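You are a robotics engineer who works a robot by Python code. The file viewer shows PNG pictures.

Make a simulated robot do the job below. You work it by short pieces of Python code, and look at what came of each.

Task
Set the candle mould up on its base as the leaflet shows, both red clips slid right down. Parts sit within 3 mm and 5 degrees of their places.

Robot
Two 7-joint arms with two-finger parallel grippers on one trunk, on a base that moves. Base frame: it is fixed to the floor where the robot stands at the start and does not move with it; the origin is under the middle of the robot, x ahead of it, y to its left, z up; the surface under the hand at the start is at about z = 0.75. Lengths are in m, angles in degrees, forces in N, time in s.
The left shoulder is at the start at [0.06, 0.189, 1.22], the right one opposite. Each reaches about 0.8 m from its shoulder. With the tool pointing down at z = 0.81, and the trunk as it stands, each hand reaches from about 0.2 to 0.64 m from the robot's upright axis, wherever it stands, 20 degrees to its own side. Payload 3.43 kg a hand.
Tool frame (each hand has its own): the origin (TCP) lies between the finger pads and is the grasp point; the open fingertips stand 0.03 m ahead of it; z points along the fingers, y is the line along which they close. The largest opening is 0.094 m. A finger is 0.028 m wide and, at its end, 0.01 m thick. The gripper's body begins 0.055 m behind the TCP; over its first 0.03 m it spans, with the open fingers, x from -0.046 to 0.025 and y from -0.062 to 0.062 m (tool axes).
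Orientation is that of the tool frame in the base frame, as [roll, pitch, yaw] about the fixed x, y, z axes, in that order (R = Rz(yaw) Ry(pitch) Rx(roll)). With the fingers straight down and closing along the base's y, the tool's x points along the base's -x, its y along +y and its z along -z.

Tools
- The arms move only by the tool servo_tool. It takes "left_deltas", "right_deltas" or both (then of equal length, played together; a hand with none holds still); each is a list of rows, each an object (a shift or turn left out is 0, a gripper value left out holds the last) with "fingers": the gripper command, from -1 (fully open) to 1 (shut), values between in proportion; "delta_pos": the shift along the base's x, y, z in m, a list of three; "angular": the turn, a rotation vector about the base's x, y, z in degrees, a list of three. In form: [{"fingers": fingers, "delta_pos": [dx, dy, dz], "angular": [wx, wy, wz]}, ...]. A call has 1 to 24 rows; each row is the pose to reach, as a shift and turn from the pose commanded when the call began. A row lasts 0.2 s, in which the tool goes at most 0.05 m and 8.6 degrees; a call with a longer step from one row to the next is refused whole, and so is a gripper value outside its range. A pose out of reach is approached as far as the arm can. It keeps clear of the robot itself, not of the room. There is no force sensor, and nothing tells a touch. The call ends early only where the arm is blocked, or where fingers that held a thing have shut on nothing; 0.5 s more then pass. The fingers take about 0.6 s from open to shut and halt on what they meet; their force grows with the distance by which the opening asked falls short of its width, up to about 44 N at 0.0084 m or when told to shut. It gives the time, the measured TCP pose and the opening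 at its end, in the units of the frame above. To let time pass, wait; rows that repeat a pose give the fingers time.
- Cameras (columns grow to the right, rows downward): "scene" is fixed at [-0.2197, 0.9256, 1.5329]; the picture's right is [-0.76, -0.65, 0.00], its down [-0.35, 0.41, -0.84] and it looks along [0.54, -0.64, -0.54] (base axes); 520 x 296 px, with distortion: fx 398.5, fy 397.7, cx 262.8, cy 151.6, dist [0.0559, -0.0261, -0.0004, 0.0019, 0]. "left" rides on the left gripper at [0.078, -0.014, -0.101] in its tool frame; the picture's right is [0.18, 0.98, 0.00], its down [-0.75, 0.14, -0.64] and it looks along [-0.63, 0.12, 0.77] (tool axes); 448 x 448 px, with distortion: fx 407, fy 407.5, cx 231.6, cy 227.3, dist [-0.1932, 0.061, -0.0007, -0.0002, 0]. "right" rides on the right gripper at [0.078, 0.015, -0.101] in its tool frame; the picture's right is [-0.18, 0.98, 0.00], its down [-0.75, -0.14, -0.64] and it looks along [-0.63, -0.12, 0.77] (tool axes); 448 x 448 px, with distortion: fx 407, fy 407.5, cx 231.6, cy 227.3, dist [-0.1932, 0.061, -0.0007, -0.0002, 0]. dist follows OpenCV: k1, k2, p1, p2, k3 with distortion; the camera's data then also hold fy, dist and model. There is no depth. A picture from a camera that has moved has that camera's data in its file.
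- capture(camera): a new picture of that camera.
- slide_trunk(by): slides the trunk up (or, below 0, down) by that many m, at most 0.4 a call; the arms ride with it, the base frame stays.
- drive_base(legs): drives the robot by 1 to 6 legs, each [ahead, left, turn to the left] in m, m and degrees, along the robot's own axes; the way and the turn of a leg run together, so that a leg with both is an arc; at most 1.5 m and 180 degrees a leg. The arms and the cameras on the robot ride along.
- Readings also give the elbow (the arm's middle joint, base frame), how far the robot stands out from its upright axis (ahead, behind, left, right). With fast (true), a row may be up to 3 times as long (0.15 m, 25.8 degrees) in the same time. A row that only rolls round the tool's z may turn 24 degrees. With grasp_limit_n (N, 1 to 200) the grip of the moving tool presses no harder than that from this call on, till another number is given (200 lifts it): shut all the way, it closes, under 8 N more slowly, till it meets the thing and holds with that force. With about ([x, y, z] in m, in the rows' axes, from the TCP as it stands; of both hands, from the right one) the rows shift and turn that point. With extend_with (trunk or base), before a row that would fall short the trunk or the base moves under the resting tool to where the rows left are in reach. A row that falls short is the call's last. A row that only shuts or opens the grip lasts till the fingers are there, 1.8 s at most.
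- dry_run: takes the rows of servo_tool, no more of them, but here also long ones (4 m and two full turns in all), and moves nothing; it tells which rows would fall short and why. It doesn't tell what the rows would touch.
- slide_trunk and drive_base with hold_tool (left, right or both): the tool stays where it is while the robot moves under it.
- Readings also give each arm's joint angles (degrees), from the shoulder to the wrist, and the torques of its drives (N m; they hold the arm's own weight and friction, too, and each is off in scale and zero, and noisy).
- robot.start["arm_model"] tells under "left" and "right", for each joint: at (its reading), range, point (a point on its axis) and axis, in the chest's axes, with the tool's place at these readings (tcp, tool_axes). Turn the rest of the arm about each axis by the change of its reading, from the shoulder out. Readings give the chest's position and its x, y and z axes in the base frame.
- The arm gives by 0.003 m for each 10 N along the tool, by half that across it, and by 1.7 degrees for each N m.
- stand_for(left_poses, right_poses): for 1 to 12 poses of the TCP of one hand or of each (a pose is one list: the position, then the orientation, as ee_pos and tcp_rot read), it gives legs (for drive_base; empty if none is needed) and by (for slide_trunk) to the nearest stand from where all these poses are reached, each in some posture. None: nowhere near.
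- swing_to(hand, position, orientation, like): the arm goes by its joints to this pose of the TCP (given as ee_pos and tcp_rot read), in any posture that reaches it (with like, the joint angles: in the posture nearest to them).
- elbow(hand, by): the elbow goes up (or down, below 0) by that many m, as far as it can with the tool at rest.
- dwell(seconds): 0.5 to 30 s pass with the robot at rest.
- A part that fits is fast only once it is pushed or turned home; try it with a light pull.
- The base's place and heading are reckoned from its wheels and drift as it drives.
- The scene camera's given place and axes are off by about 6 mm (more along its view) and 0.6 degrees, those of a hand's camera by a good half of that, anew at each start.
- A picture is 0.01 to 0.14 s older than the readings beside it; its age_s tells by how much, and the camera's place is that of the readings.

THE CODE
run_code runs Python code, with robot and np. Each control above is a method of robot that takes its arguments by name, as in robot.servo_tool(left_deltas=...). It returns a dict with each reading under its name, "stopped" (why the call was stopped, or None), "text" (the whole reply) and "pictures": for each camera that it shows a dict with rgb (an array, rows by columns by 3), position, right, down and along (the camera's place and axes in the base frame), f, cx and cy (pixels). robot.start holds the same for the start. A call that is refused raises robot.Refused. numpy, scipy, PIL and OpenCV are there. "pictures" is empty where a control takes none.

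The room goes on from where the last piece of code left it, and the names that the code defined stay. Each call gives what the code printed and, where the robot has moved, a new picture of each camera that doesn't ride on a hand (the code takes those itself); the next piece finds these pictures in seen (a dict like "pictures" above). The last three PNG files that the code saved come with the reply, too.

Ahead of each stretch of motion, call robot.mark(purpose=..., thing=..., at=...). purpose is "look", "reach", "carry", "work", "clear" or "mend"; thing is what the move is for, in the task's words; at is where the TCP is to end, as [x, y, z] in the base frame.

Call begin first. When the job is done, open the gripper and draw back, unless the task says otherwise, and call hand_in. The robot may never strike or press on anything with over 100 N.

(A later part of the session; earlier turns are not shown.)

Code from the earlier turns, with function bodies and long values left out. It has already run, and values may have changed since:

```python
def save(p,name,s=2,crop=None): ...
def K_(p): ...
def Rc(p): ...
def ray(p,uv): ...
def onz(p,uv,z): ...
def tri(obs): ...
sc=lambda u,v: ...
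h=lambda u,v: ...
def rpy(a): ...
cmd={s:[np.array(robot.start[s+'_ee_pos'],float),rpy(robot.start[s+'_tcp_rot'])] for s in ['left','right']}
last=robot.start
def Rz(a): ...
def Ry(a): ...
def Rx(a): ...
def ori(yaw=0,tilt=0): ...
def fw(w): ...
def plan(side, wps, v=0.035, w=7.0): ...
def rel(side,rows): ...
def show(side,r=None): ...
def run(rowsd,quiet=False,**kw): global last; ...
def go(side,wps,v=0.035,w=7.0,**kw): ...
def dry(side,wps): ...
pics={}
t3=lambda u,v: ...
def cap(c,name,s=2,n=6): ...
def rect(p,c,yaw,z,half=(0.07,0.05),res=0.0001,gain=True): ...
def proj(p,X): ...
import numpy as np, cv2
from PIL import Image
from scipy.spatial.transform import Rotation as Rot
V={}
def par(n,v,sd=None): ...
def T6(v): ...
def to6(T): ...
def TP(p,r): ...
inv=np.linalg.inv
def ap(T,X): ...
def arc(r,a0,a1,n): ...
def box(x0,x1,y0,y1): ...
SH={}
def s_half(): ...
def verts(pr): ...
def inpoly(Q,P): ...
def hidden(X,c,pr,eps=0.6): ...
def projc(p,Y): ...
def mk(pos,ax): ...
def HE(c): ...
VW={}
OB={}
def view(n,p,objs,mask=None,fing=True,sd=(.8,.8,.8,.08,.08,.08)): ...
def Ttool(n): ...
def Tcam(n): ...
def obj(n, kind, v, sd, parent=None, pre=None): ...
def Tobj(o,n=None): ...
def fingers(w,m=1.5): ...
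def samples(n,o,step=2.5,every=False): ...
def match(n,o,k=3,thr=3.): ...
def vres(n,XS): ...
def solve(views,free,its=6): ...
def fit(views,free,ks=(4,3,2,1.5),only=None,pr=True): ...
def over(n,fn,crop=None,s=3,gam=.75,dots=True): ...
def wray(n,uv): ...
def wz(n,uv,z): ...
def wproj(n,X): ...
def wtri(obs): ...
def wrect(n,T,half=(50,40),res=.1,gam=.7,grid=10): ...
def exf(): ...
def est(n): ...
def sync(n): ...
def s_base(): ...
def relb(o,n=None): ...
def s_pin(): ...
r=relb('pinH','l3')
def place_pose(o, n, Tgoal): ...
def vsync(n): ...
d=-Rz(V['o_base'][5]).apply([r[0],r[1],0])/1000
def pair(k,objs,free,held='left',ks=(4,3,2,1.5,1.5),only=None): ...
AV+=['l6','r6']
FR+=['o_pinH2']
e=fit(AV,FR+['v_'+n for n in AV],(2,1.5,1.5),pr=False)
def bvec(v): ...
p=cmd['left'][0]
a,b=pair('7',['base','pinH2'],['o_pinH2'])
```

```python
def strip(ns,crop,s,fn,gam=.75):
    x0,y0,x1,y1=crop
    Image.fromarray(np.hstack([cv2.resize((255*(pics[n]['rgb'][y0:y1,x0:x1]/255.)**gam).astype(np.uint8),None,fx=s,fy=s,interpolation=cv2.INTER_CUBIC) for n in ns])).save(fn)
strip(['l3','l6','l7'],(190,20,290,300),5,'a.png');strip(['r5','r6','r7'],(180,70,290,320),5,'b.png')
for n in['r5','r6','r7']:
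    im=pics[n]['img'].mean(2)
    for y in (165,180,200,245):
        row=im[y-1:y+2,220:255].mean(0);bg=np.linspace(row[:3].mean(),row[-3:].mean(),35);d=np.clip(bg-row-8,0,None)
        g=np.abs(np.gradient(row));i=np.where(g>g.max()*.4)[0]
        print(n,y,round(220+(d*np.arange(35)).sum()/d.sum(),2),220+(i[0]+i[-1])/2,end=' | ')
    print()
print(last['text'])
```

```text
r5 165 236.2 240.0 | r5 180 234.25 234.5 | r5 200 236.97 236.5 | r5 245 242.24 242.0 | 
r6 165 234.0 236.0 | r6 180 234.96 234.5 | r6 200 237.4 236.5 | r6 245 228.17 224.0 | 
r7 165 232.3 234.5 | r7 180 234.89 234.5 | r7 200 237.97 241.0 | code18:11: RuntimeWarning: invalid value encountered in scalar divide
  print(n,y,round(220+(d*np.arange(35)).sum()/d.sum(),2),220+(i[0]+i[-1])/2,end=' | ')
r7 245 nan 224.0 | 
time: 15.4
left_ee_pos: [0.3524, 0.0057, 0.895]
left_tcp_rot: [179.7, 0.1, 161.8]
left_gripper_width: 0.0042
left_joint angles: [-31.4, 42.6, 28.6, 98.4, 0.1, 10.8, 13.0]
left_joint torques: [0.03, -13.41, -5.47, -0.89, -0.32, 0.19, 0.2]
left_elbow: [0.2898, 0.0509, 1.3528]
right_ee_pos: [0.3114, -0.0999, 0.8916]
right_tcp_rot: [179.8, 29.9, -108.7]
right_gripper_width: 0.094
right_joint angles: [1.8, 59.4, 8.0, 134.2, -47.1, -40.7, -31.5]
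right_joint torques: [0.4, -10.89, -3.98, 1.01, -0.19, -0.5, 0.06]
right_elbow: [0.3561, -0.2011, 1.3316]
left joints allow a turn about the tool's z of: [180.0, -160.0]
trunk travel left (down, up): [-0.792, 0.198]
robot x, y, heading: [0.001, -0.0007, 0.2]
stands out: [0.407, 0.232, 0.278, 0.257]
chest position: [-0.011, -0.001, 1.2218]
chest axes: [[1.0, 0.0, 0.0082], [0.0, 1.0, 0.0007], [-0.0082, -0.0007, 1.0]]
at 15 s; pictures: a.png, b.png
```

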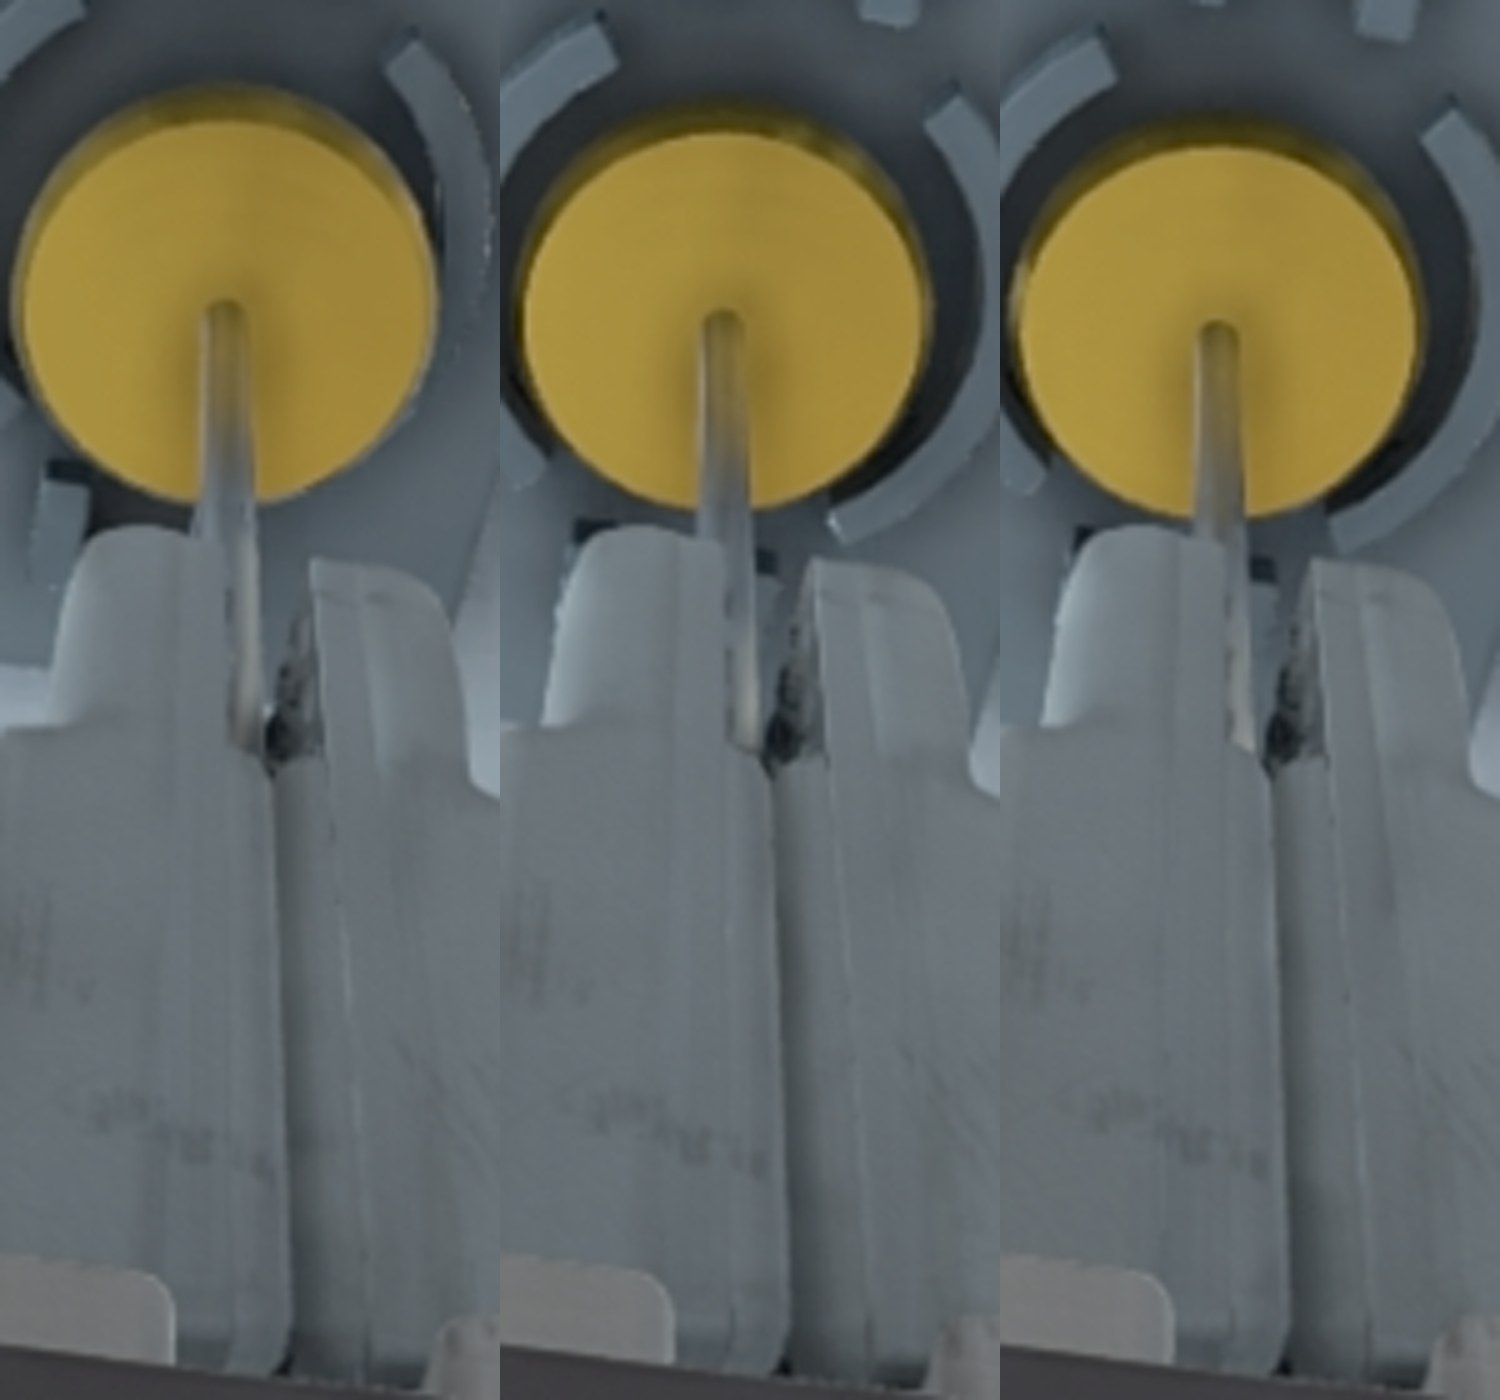

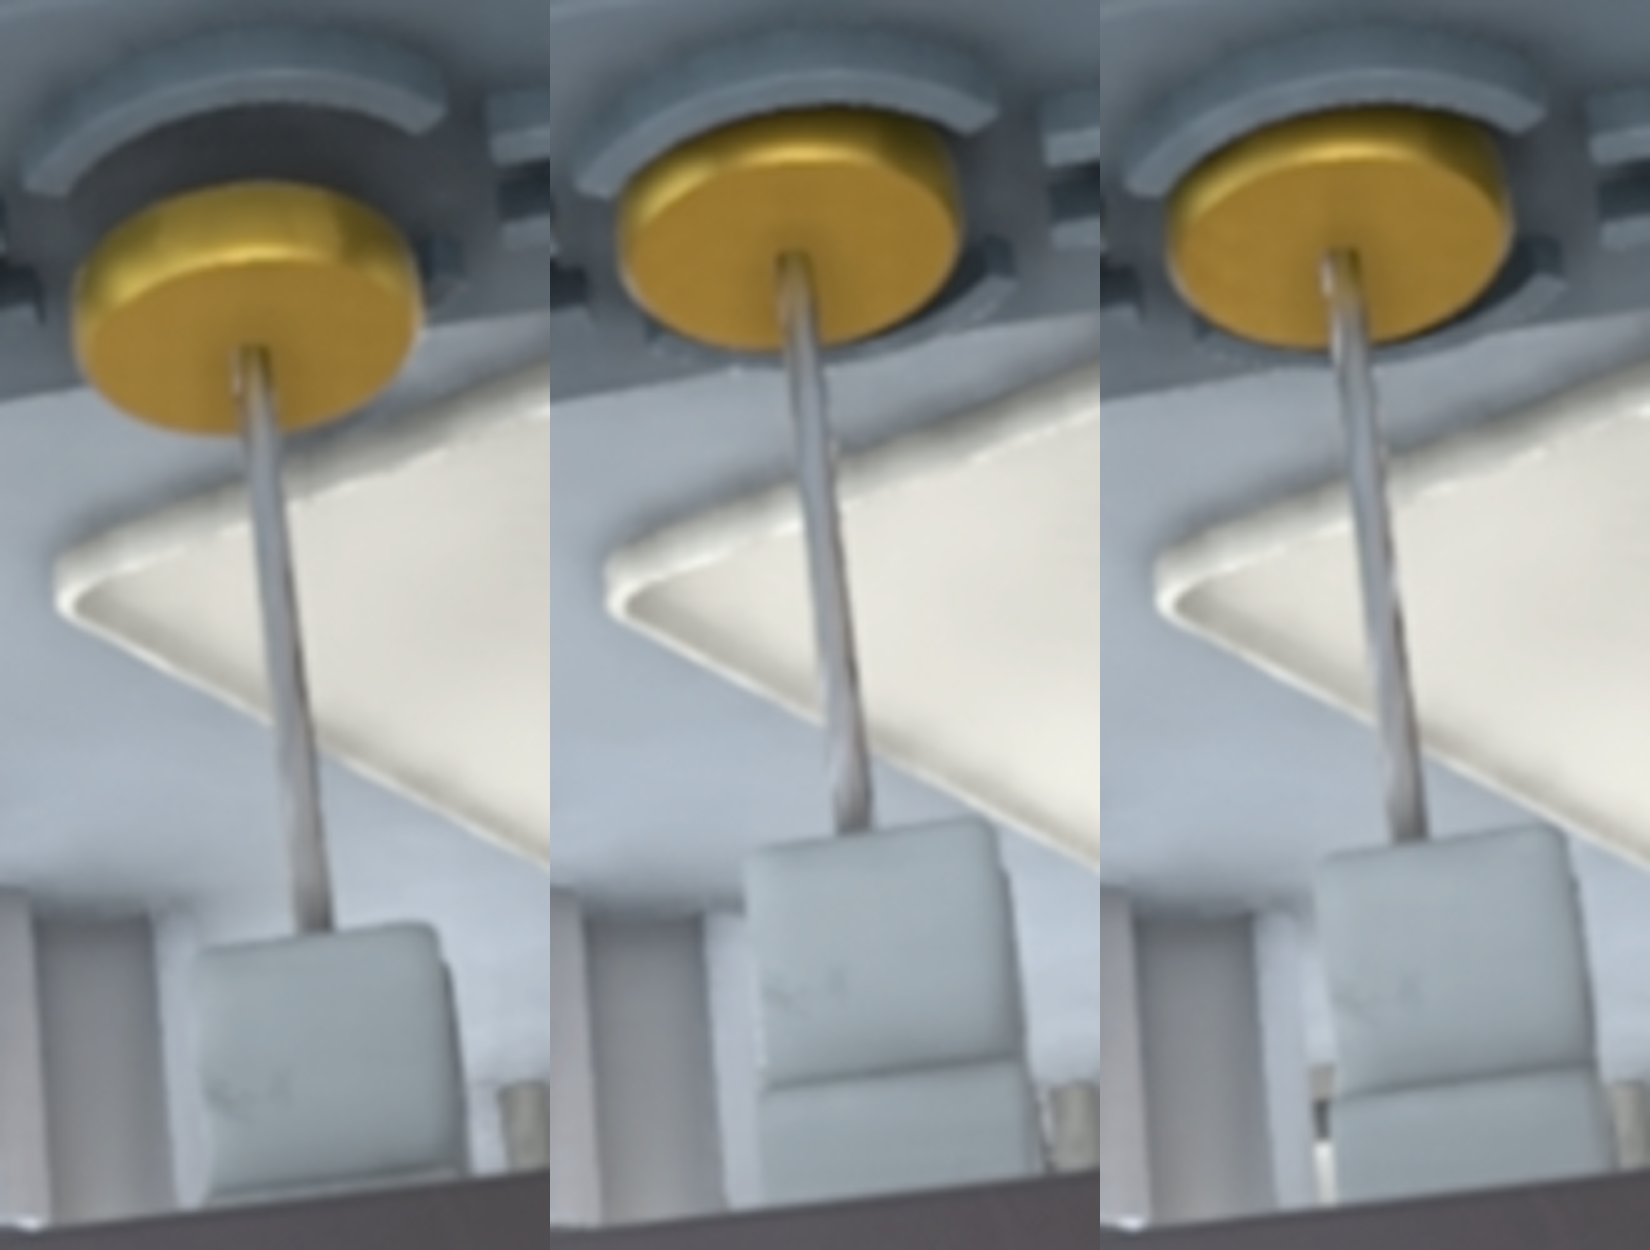

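```python
robot.mark(purpose='mend',thing='wick pin',at=list(cmd['left'][0]+bvec([-2.3,0.6,1.3])))
p=cmd['left'][0]
go('left',[(p+bvec([0,0,.7]),None,None),(p+bvec([0,0,1.3]),None,None),(p+bvec([0,0,2]),None,None),(p+bvec([-1,0.2,4]),None,None),(p+bvec([-2.3,0.6,4.5]),None,None)],grasp_limit_n=200)
V['o_pinH2'][4]=0
a,b=pair('8',['base','pinH2'],['o_pinH2'])
print(relb('pinH2',a),to6(inv(Tobj('base'))@Ttool(a)))
Image.fromarray(np.hstack([wrect(n,Tobj('base')@T6([0,0,relb('pinH2',a)[2]+11,0,0,0]),(35,35)) for n in(a,b)])).save('b.png')
strip(['r7','r8'],(180,70,290,320),4,'a.png')
```

```text
left t 16.8 pos [0.3485, 0.0071, 0.8966] rot [-179.9, 0.0, 161.9] w 0.0044 err mm [-2.4  0.3 -1.4] deg [-0.55 -0.02  0.19] stopped None
   q [-31.2, 41.7, 28.9, 99.3, 2.3, 10.5, 10.7] tau [0.38, -15.77, -8.66, -2.19, -0.23, -0.11, 0.13]
v_l8 [-1.68  0.29 -0.18  0.01 -0.03  0.01] +- [0.17 0.17 0.22 0.07 0.07 0.06]
v_r8 [ 0.35  0.62 -0.46  0.01  0.02 -0.04] +- [0.17 0.22 0.28 0.07 0.06 0.06]
o_pinH2 [ 3.91 -0.12 -4.61  0.07 -0.26  0.  ] +- [0.11 0.09 0.27 0.18 0.16 0.  ]
[-1.6422 -0.4625  3.8285 -0.1082 -0.1834  0.3833] [  -5.3873    0.0285  130.7473 -179.8192   -0.0738 -179.6175]
at 17 s; pictures: scene, b.png, a.png
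```

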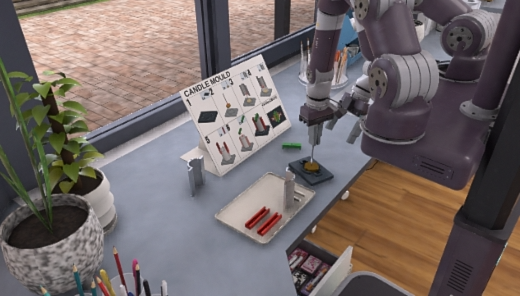

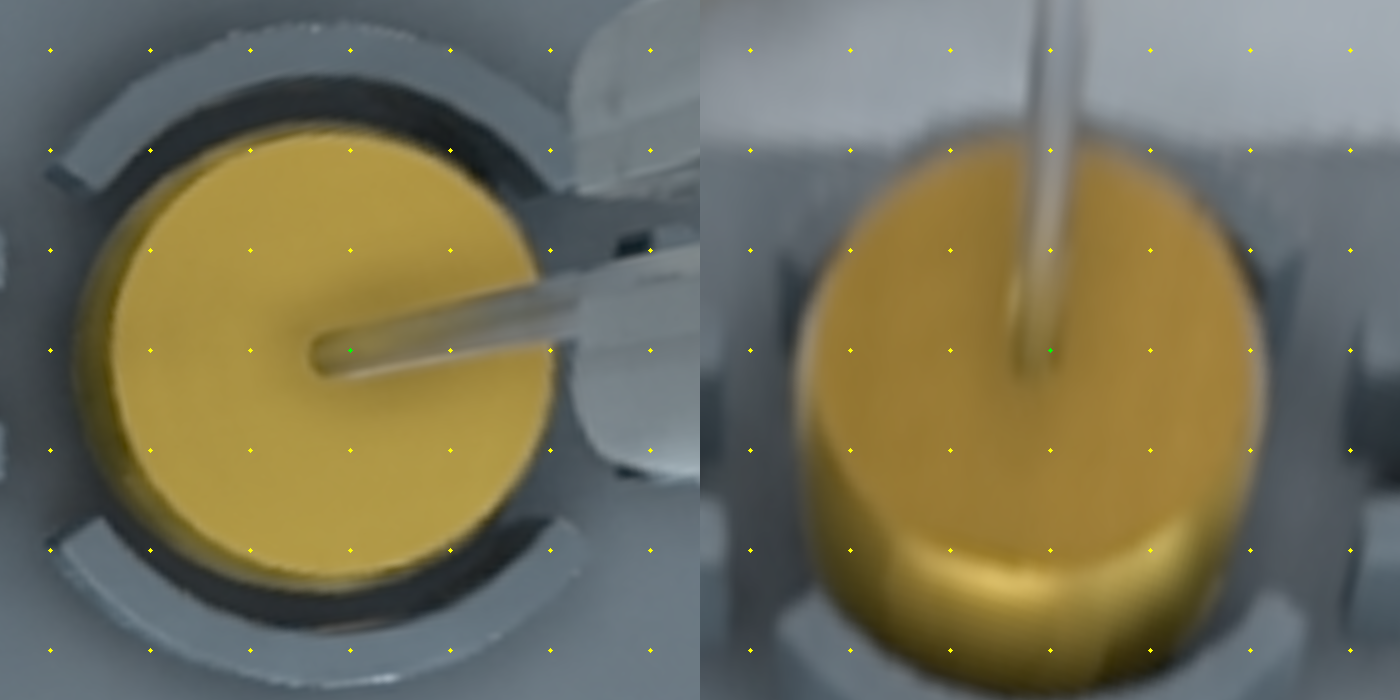

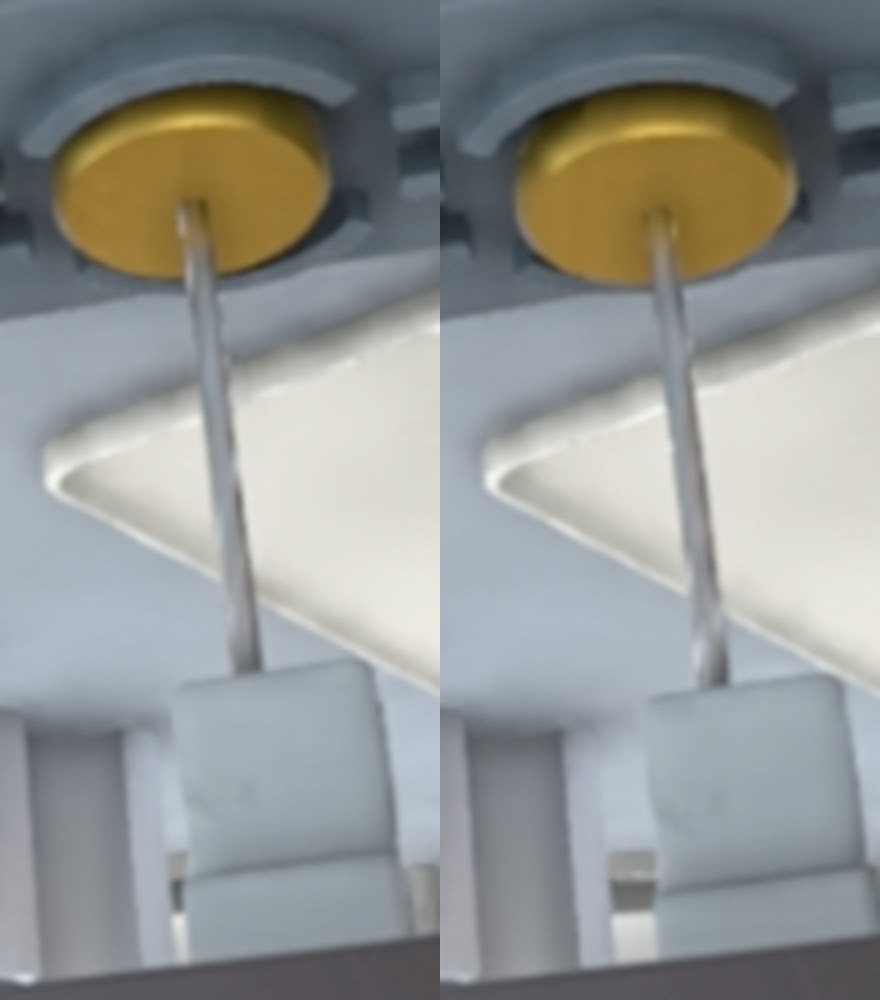

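```python
p=cmd['left'][0]
robot.mark(purpose='carry',thing='wick pin',at=list(p+bvec([1.3,0.45,-2.4])))
go('left',[(p+bvec([1.3,0.45,-0.3]),None,None),(p+bvec([1.3,0.45,-1.2]),None,None),(p+bvec([1.3,0.45,-2.4]),None,None)])
a,b=pair('9',['base','pinH2'],['o_pinH2'])
print(relb('pinH2',a),to6(inv(Tobj('base'))@Ttool(a)))
Image.fromarray(np.hstack([wrect(n,Tobj('base')@T6([0,0,relb('pinH2',a)[2]+11,0,0,0]),(35,35)) for n in(a,b)])).save('b.png')
```

```text
left t 17.7 pos [0.3506, 0.0074, 0.8958] rot [-179.8, 0.0, 161.9] w 0.0044 err mm [-1.6  0.6  0.2] deg [-0.64  0.01  0.19] stopped None
   q [-30.9, 42.0, 28.9, 99.0, 2.3, 10.5, 10.4] tau [0.34, -15.53, -8.52, -2.18, -0.32, -0.19, 0.22]
v_l9 [ 0.26  0.47 -0.61  0.02  0.    0.  ] +- [0.17 0.17 0.22 0.07 0.07 0.06]
v_r9 [ 0.31  0.66 -0.29  0.01  0.01 -0.05] +- [0.17 0.22 0.28 0.07 0.06 0.05]
o_pinH2 [ 3.87 -0.14 -4.5   0.06 -0.18  0.  ] +- [0.11 0.09 0.27 0.19 0.15 0.  ]
[-0.4027  0.61    2.283  -0.095  -0.151   0.39  ] [  -4.2032    1.0698  129.0855 -179.8435   -0.0323 -179.6105]
at 18 s; pictures: scene, b.png
```

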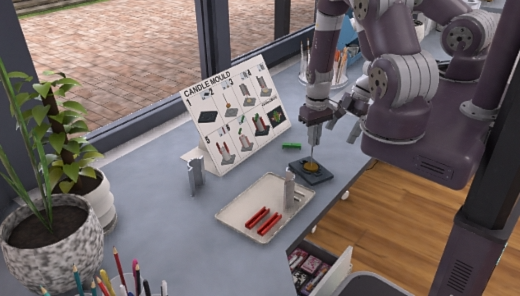

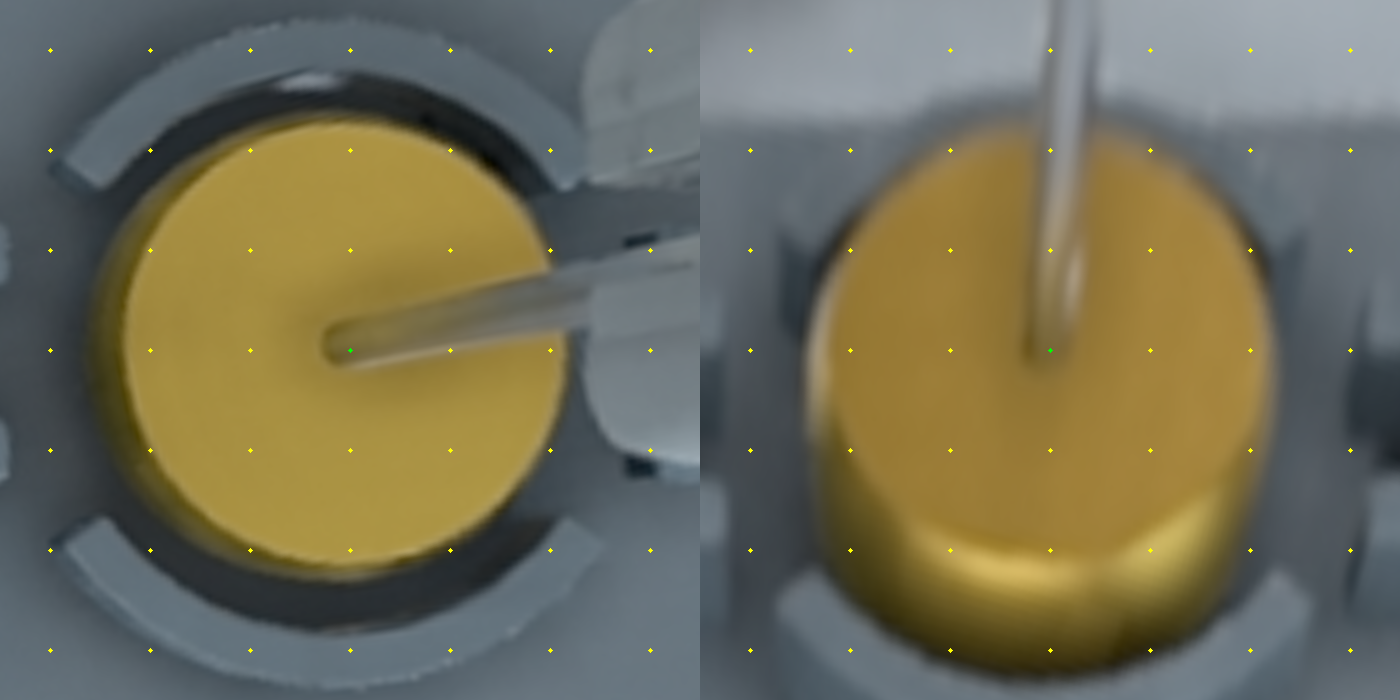

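```python
view('s1',pics['s1'],['base','hA0']);view('s0',pics['s0'],['base','pin0','hA0'])
VW['s0']['pts']=[('base',[65.3,44.7,0],sc(642,618),1),('base',[65.3,-44.7,0],sc(748,580),1),('base',[-65.3,-44.7,0],sc(868,678),1),('base',[-65.3,44.7,0],sc(762,716),1),('pin0',[0,0,11],sc(342,755),1)]
solve(['s0'],['he_scene']);VW['s0']['pts']=[]
fit(['s0'],['he_scene'],(2,1.5,1))
z=V['o_pin0'][2]
obj('hB0','half',[305,200,z+2,0,0,145],[30,30,3,1e-3,1e-3,40])
VW['s0']['objs'].append('hB0');VW['r4']['objs'].append('hB0')
s10=lambda u,v:(235+(u+.5)/10-.5,150+(v+.5)/10-.5)
print(wz('s0',s10(512,185),z+101),wz('s0',s10(495,325),z+101),wz('r4',t3(925,511),z+2),wz('r4',t3(972,805),z+101))
over('s0','a.png',(170,140,340,250),8);over('r4','b.png',(280,140,420,300),6)
TA=Tobj('hA0');gA=ap(TA,[0,4,V['d_half'][6]-4])/1000;yA=V['o_hA0'][5]+90;print(gA,yA)
print(dry('left',[(cmd['left'][0]+[0,0,0.06],None,None),(gA+[0,0,0.06],ori(yA),None),(gA,None,None)]))
```

```text
he_scene [ 0.72  2.12  5.69 -0.2   0.07 -0.04] +- [4.1  4.27 2.11 0.19 0.19 0.1 ]
[345.9176 154.2642 852.6042] [308.4396 210.693  852.6042] [343.4696 158.9203 753.6042] [347.8261 169.9966 852.6042]
[0.57   0.306  0.8472] 19.884141925666185
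every row is in reach
at 18 s; pictures: scene, a.png, b.png
```

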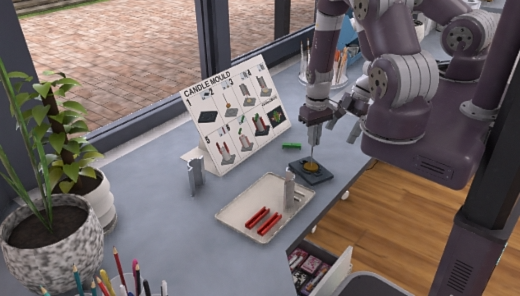

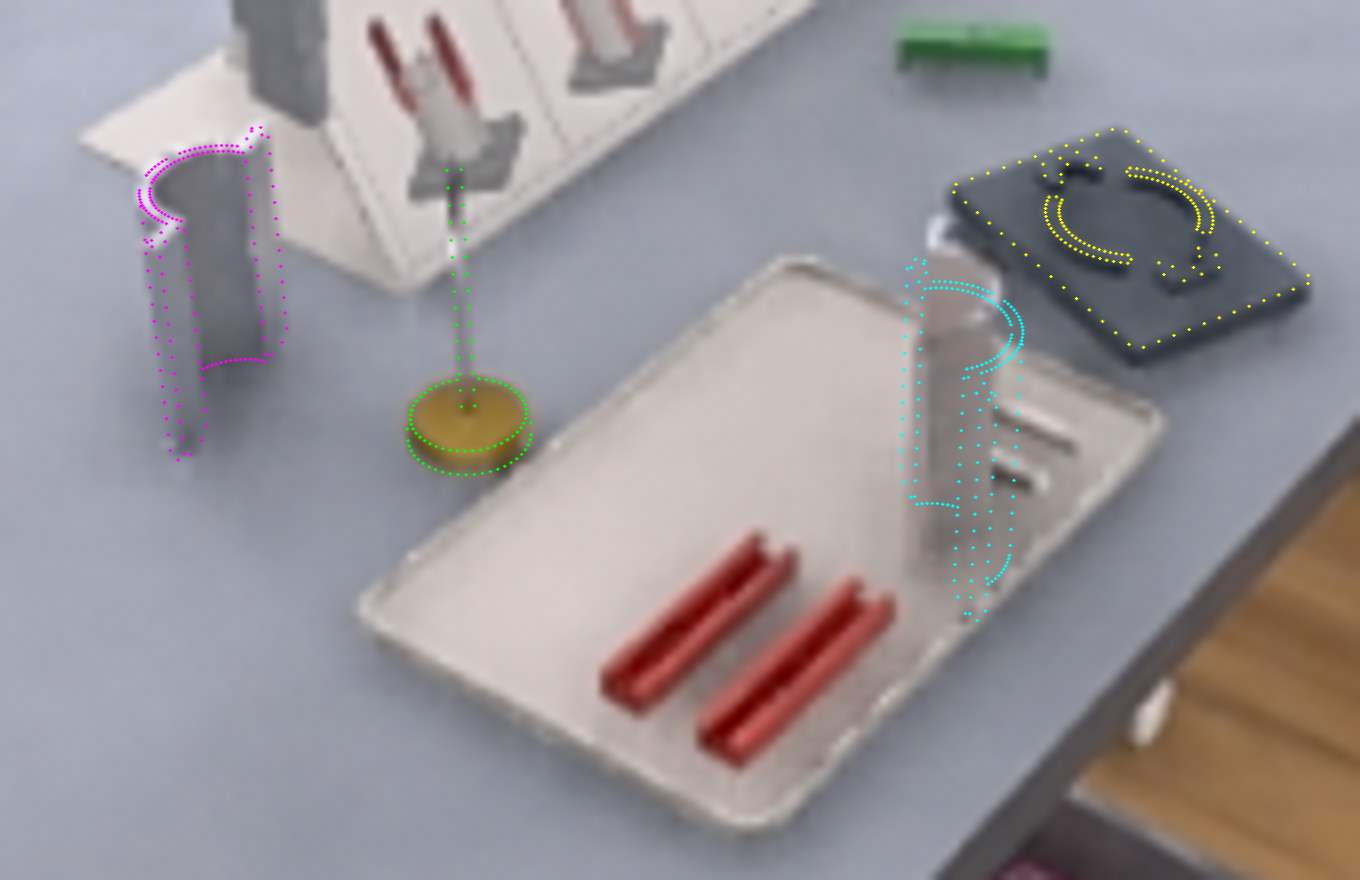

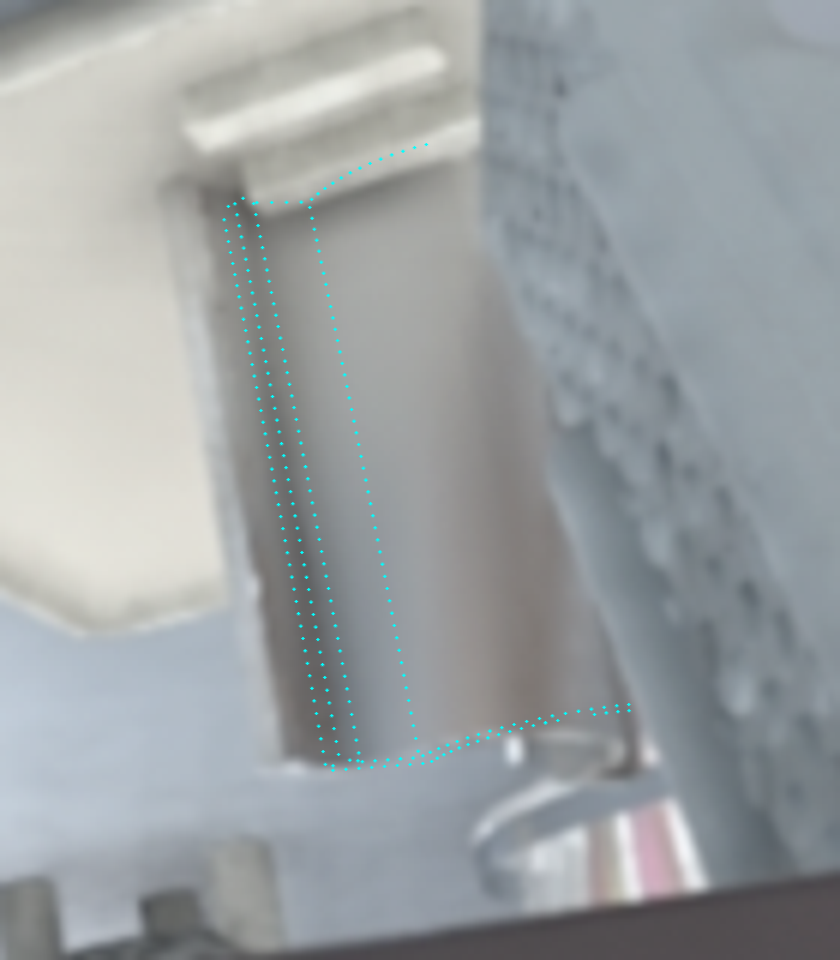

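```python
V['o_hB0'][:]=[324,189,z+2,0,0,123];VW['r4']['objs'].remove('hB0')
p=cmd['left'][0]+bvec([0.2,-0.4,-0.9])
go('left',[(p,None,None),(p,None,None)],quiet=True)
robot.mark(purpose='clear',thing='wick pin',at=list(p+[0,0,0.05]))
go('left',[(p,None,fw(0.025))],quiet=True)
robot.mark(purpose='reach',thing='first mould half',at=list(gA))
pre=gA+[0,0,0.048]
go('left',[(p+[0,0,0.015],None,fw(0.03)),(p+[0.003,0.003,0.05],None,fw(0.05)),(p+[0.03,0.04,0.062],ori(-13),fw(0.06)),(pre+[-0.012,-0.018,0.015],ori(yA),-1),(pre,None,None,0.015)])
obj('pin','pin',[0,0,1.5,0,0,0],[5,5,3,1e-3,1e-3,1e-3],'base')
view('l10',cap('left','l10',0),['hA0']);view('r10',cap('right','r10',0),['base','pin'])
fit(['l10','r10'],['v_l10','v_r10','o_pin'],(5,4,3,2,1.5))
print(to6(inv(Ttool('l10'))@Tobj('hA0')@T6([0,0,V['d_half'][6],0,0,0])))
over('l10','a.png');over('r10','b.png',(140,60,320,300),4);
```

```text
left t 23.0 pos [0.5691, 0.3039, 0.8943] rot [-179.5, 0.1, -160.6] w 0.0933 err mm [-0.9 -2.1 -0.9] deg [-0.44 -0.26 -0.48] stopped None
   q [12.6, 72.1, 8.1, 55.0, 0.4, 45.0, 6.6] tau [0.59, -20.0, -10.58, -4.59, -0.29, -0.14, 0.15]
v_l10 [ 0.57  0.54  0.79  0.05 -0.03 -0.06] +- [0.12 0.08 0.15 0.05 0.05 0.06]
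v_r10 [-0.73 -0.39  0.2   0.03  0.02 -0.02] +- [0.17 0.2  0.28 0.06 0.06 0.05]
o_pin [-0.1   0.87  0.82  0.    0.    0.  ] +- [0.15 1.09 0.79 0.   0.   0.  ]
[  1.1982   0.2742  42.3926 179.8208  -0.3245 -90.3597]
at 23 s; pictures: scene, a.png, b.png
```

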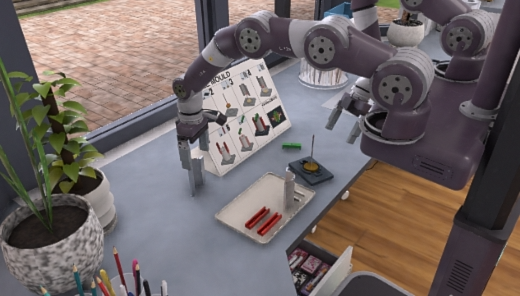

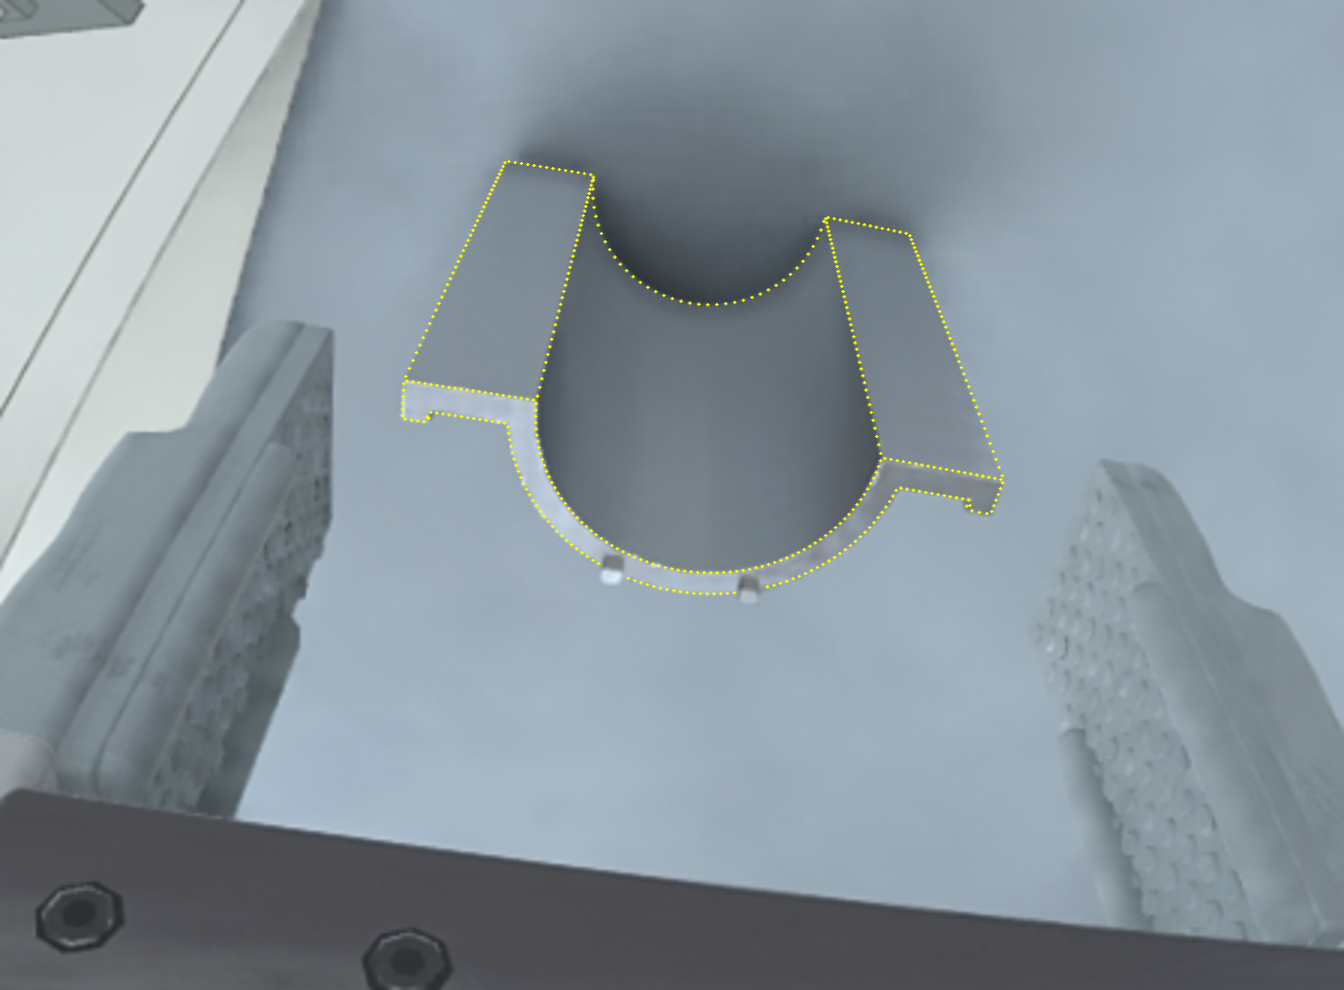

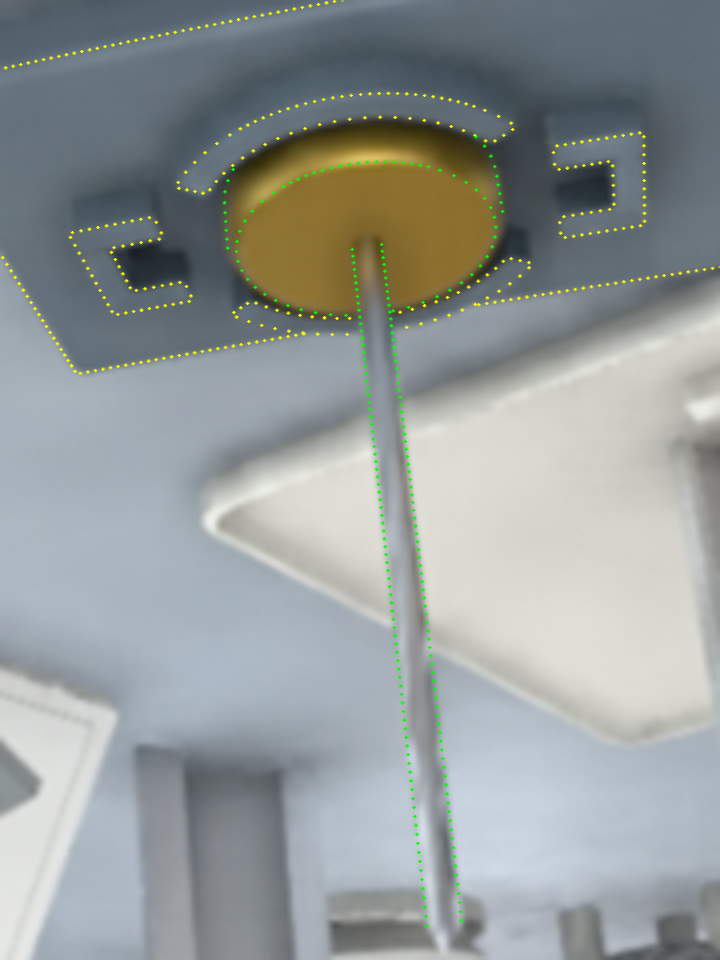

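```python
for n in('l6','r6'): AV.remove(n)
AV+=['l9','r9','l10']
e=fit(AV,FR+['v_'+n for n in AV],(1.5,1.5),pr=False)
for k in ['he_left','he_right','o_base','d_half','o_hA0','d_base','d_pin']: print(k,V[k])
vsync('l10')
TA=Tobj('hA0');gA=ap(TA,[0,3,V['d_half'][6]-2])/1000;yA=V['o_hA0'][5]+90
go('left',[(gA+[0,0,0.036],ori(yA),None,0.01),(gA,None,None,0.012)])
go('left',[(None,None,1.0)])
V.pop('v_l11',None);view('l11',cap('left','l11',0),[])
obj('hAH','half',np.zeros(6),[2,2,2,1,1,2],'left',inv(Ttool('l11'))@TA);VW['l11']['objs']=['hAH']
fit(['l11'],['o_hAH'],(6,4,3,2,1.5))
held=lambda o:OB[o]['pre']@T6(V['o_'+o])
print(to6(held('hAH')))
over('l11','a.png');
```

```text
he_left [-1.3956  1.5085 -4.3934 -0.2008 -0.1058 -0.0281]
he_right [ 0.3677 -1.2553  0.2774 -0.2441  0.1264 -0.0239]
o_base [354.5683   5.6419 766.8083   0.       0.     -18.6774]
d_half [23.9474 27.7789 41.8533  4.1462  3.4931  5.9956 99.7215  0.001 ]
o_hA0 [566.4521 304.541  751.7956   0.       0.     -70.259 ]
d_base [65.2169 44.6646 15.     28.4888 34.0359  8.7963 35.1663 33.1931 42.7506 47.9613  6.7533 13.0639]
d_pin [ 23.598   10.9271   2.5312 128.      22.1324]
left t 24.2 pos [0.5692, 0.3062, 0.8498] rot [-180.0, 0.0, -160.0] w 0.0933 err mm [-0.1  0.6  0.3] deg [-0.   -0.    0.26] stopped None
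   q [12.7, 80.6, 6.7, 48.1, -0.2, 45.0, 7.4] tau [0.63, -21.23, -10.25, -4.2, -0.24, -0.19, 0.14]
left t 25.2 pos [0.5704, 0.3051, 0.8511] rot [179.9, 0.2, -159.8] w 0.0836 err mm [ 1.1 -0.5  1.6] deg [ 0.16 -0.15  0.46] stopped None
   q [12.6, 80.6, 6.7, 48.1, -0.3, 44.9, 7.7] tau [0.92, -20.72, -10.85, -4.43, -0.21, -0.23, 0.12]
o_hAH [-0.46  1.17  0.03 -0.07  0.01 -0.18] +- [0.06 0.08 0.1  0.06 0.05 0.08]
[  3.9901  -0.3178  97.984  179.7993   0.1548 -89.6   ]
at 25 s; pictures: scene, a.png
```

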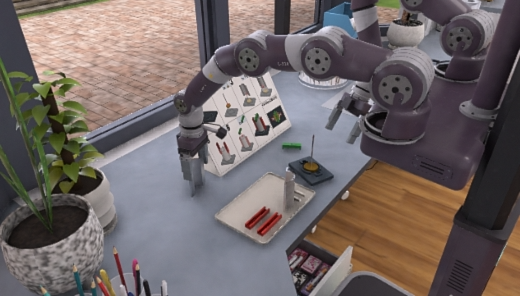

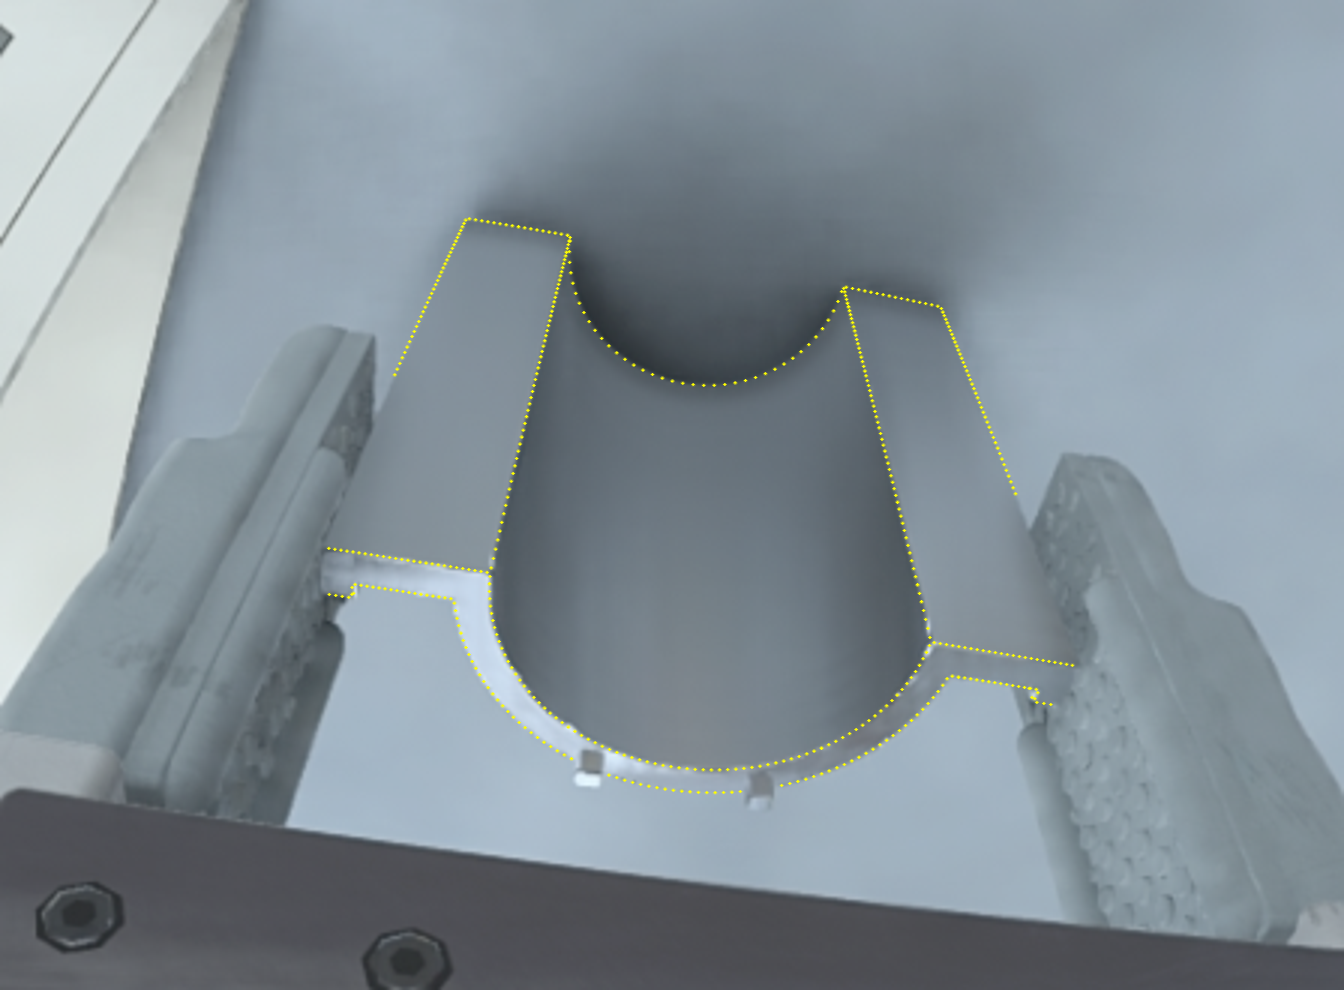

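```python
Tb=Tobj('base');by=V['o_base'][5]
pg,rg=place_pose('hAH','l11',Tb@T6([0,0.4,1,0,0,0]))
sync('r10')
wr=[(cmd['right'][0]+bvec([0,-45,-12]),ori(by+90,37),None,0.008)]
p=cmd['left'][0]
wl=[(p+[0,0,0.02],None,None,0.01),(p+[-0.025,-0.008,0.045],ori(24),None,0.02),([0.49,0.255,0.90],ori(38),None),([0.415,0.085,0.895],ori(66),None),(pg+bvec([3,35,24]),rg,None,0.025),(pg+bvec([0,0,15]),rg,None,0.012)]
print(dry('right',wr),dry('left',wl))
robot.mark(purpose='carry',thing='first mould half',at=list(pg))
run({'right':plan('right',wr),'left':plan('left',wl)})
a,b=pair('12',['base','pin','hAH'],[],ks=None)
over(a,'a.png');over(b,'b.png');
```

```text
every row is in reach every row is in reach
right t 30.2 pos [0.297, -0.1406, 0.8791] rot [-179.8, 36.8, -108.5] w 0.094 err mm [-1.2 -0.  -1.4] deg [-0.24 -0.09  0.06] stopped None
   q [17.9, 64.0, 10.2, 131.8, -59.2, -43.8, -38.9] tau [0.43, -11.19, -3.8, 1.91, -0.3, -0.53, 0.05]
left t 30.2 pos [0.3582, 0.0113, 0.8835] rot [-180.0, 0.0, -108.0] w 0.0836 err mm [2.4 1.8 2.7] deg [-0.24 -0.08  0.28] stopped None
   q [-30.1, 43.2, 31.4, 95.1, 1.3, 10.6, 100.8] tau [0.29, -15.59, -8.74, -2.17, -0.32, -0.12, 0.17]
at 30 s; pictures: scene, a.png, b.png
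```

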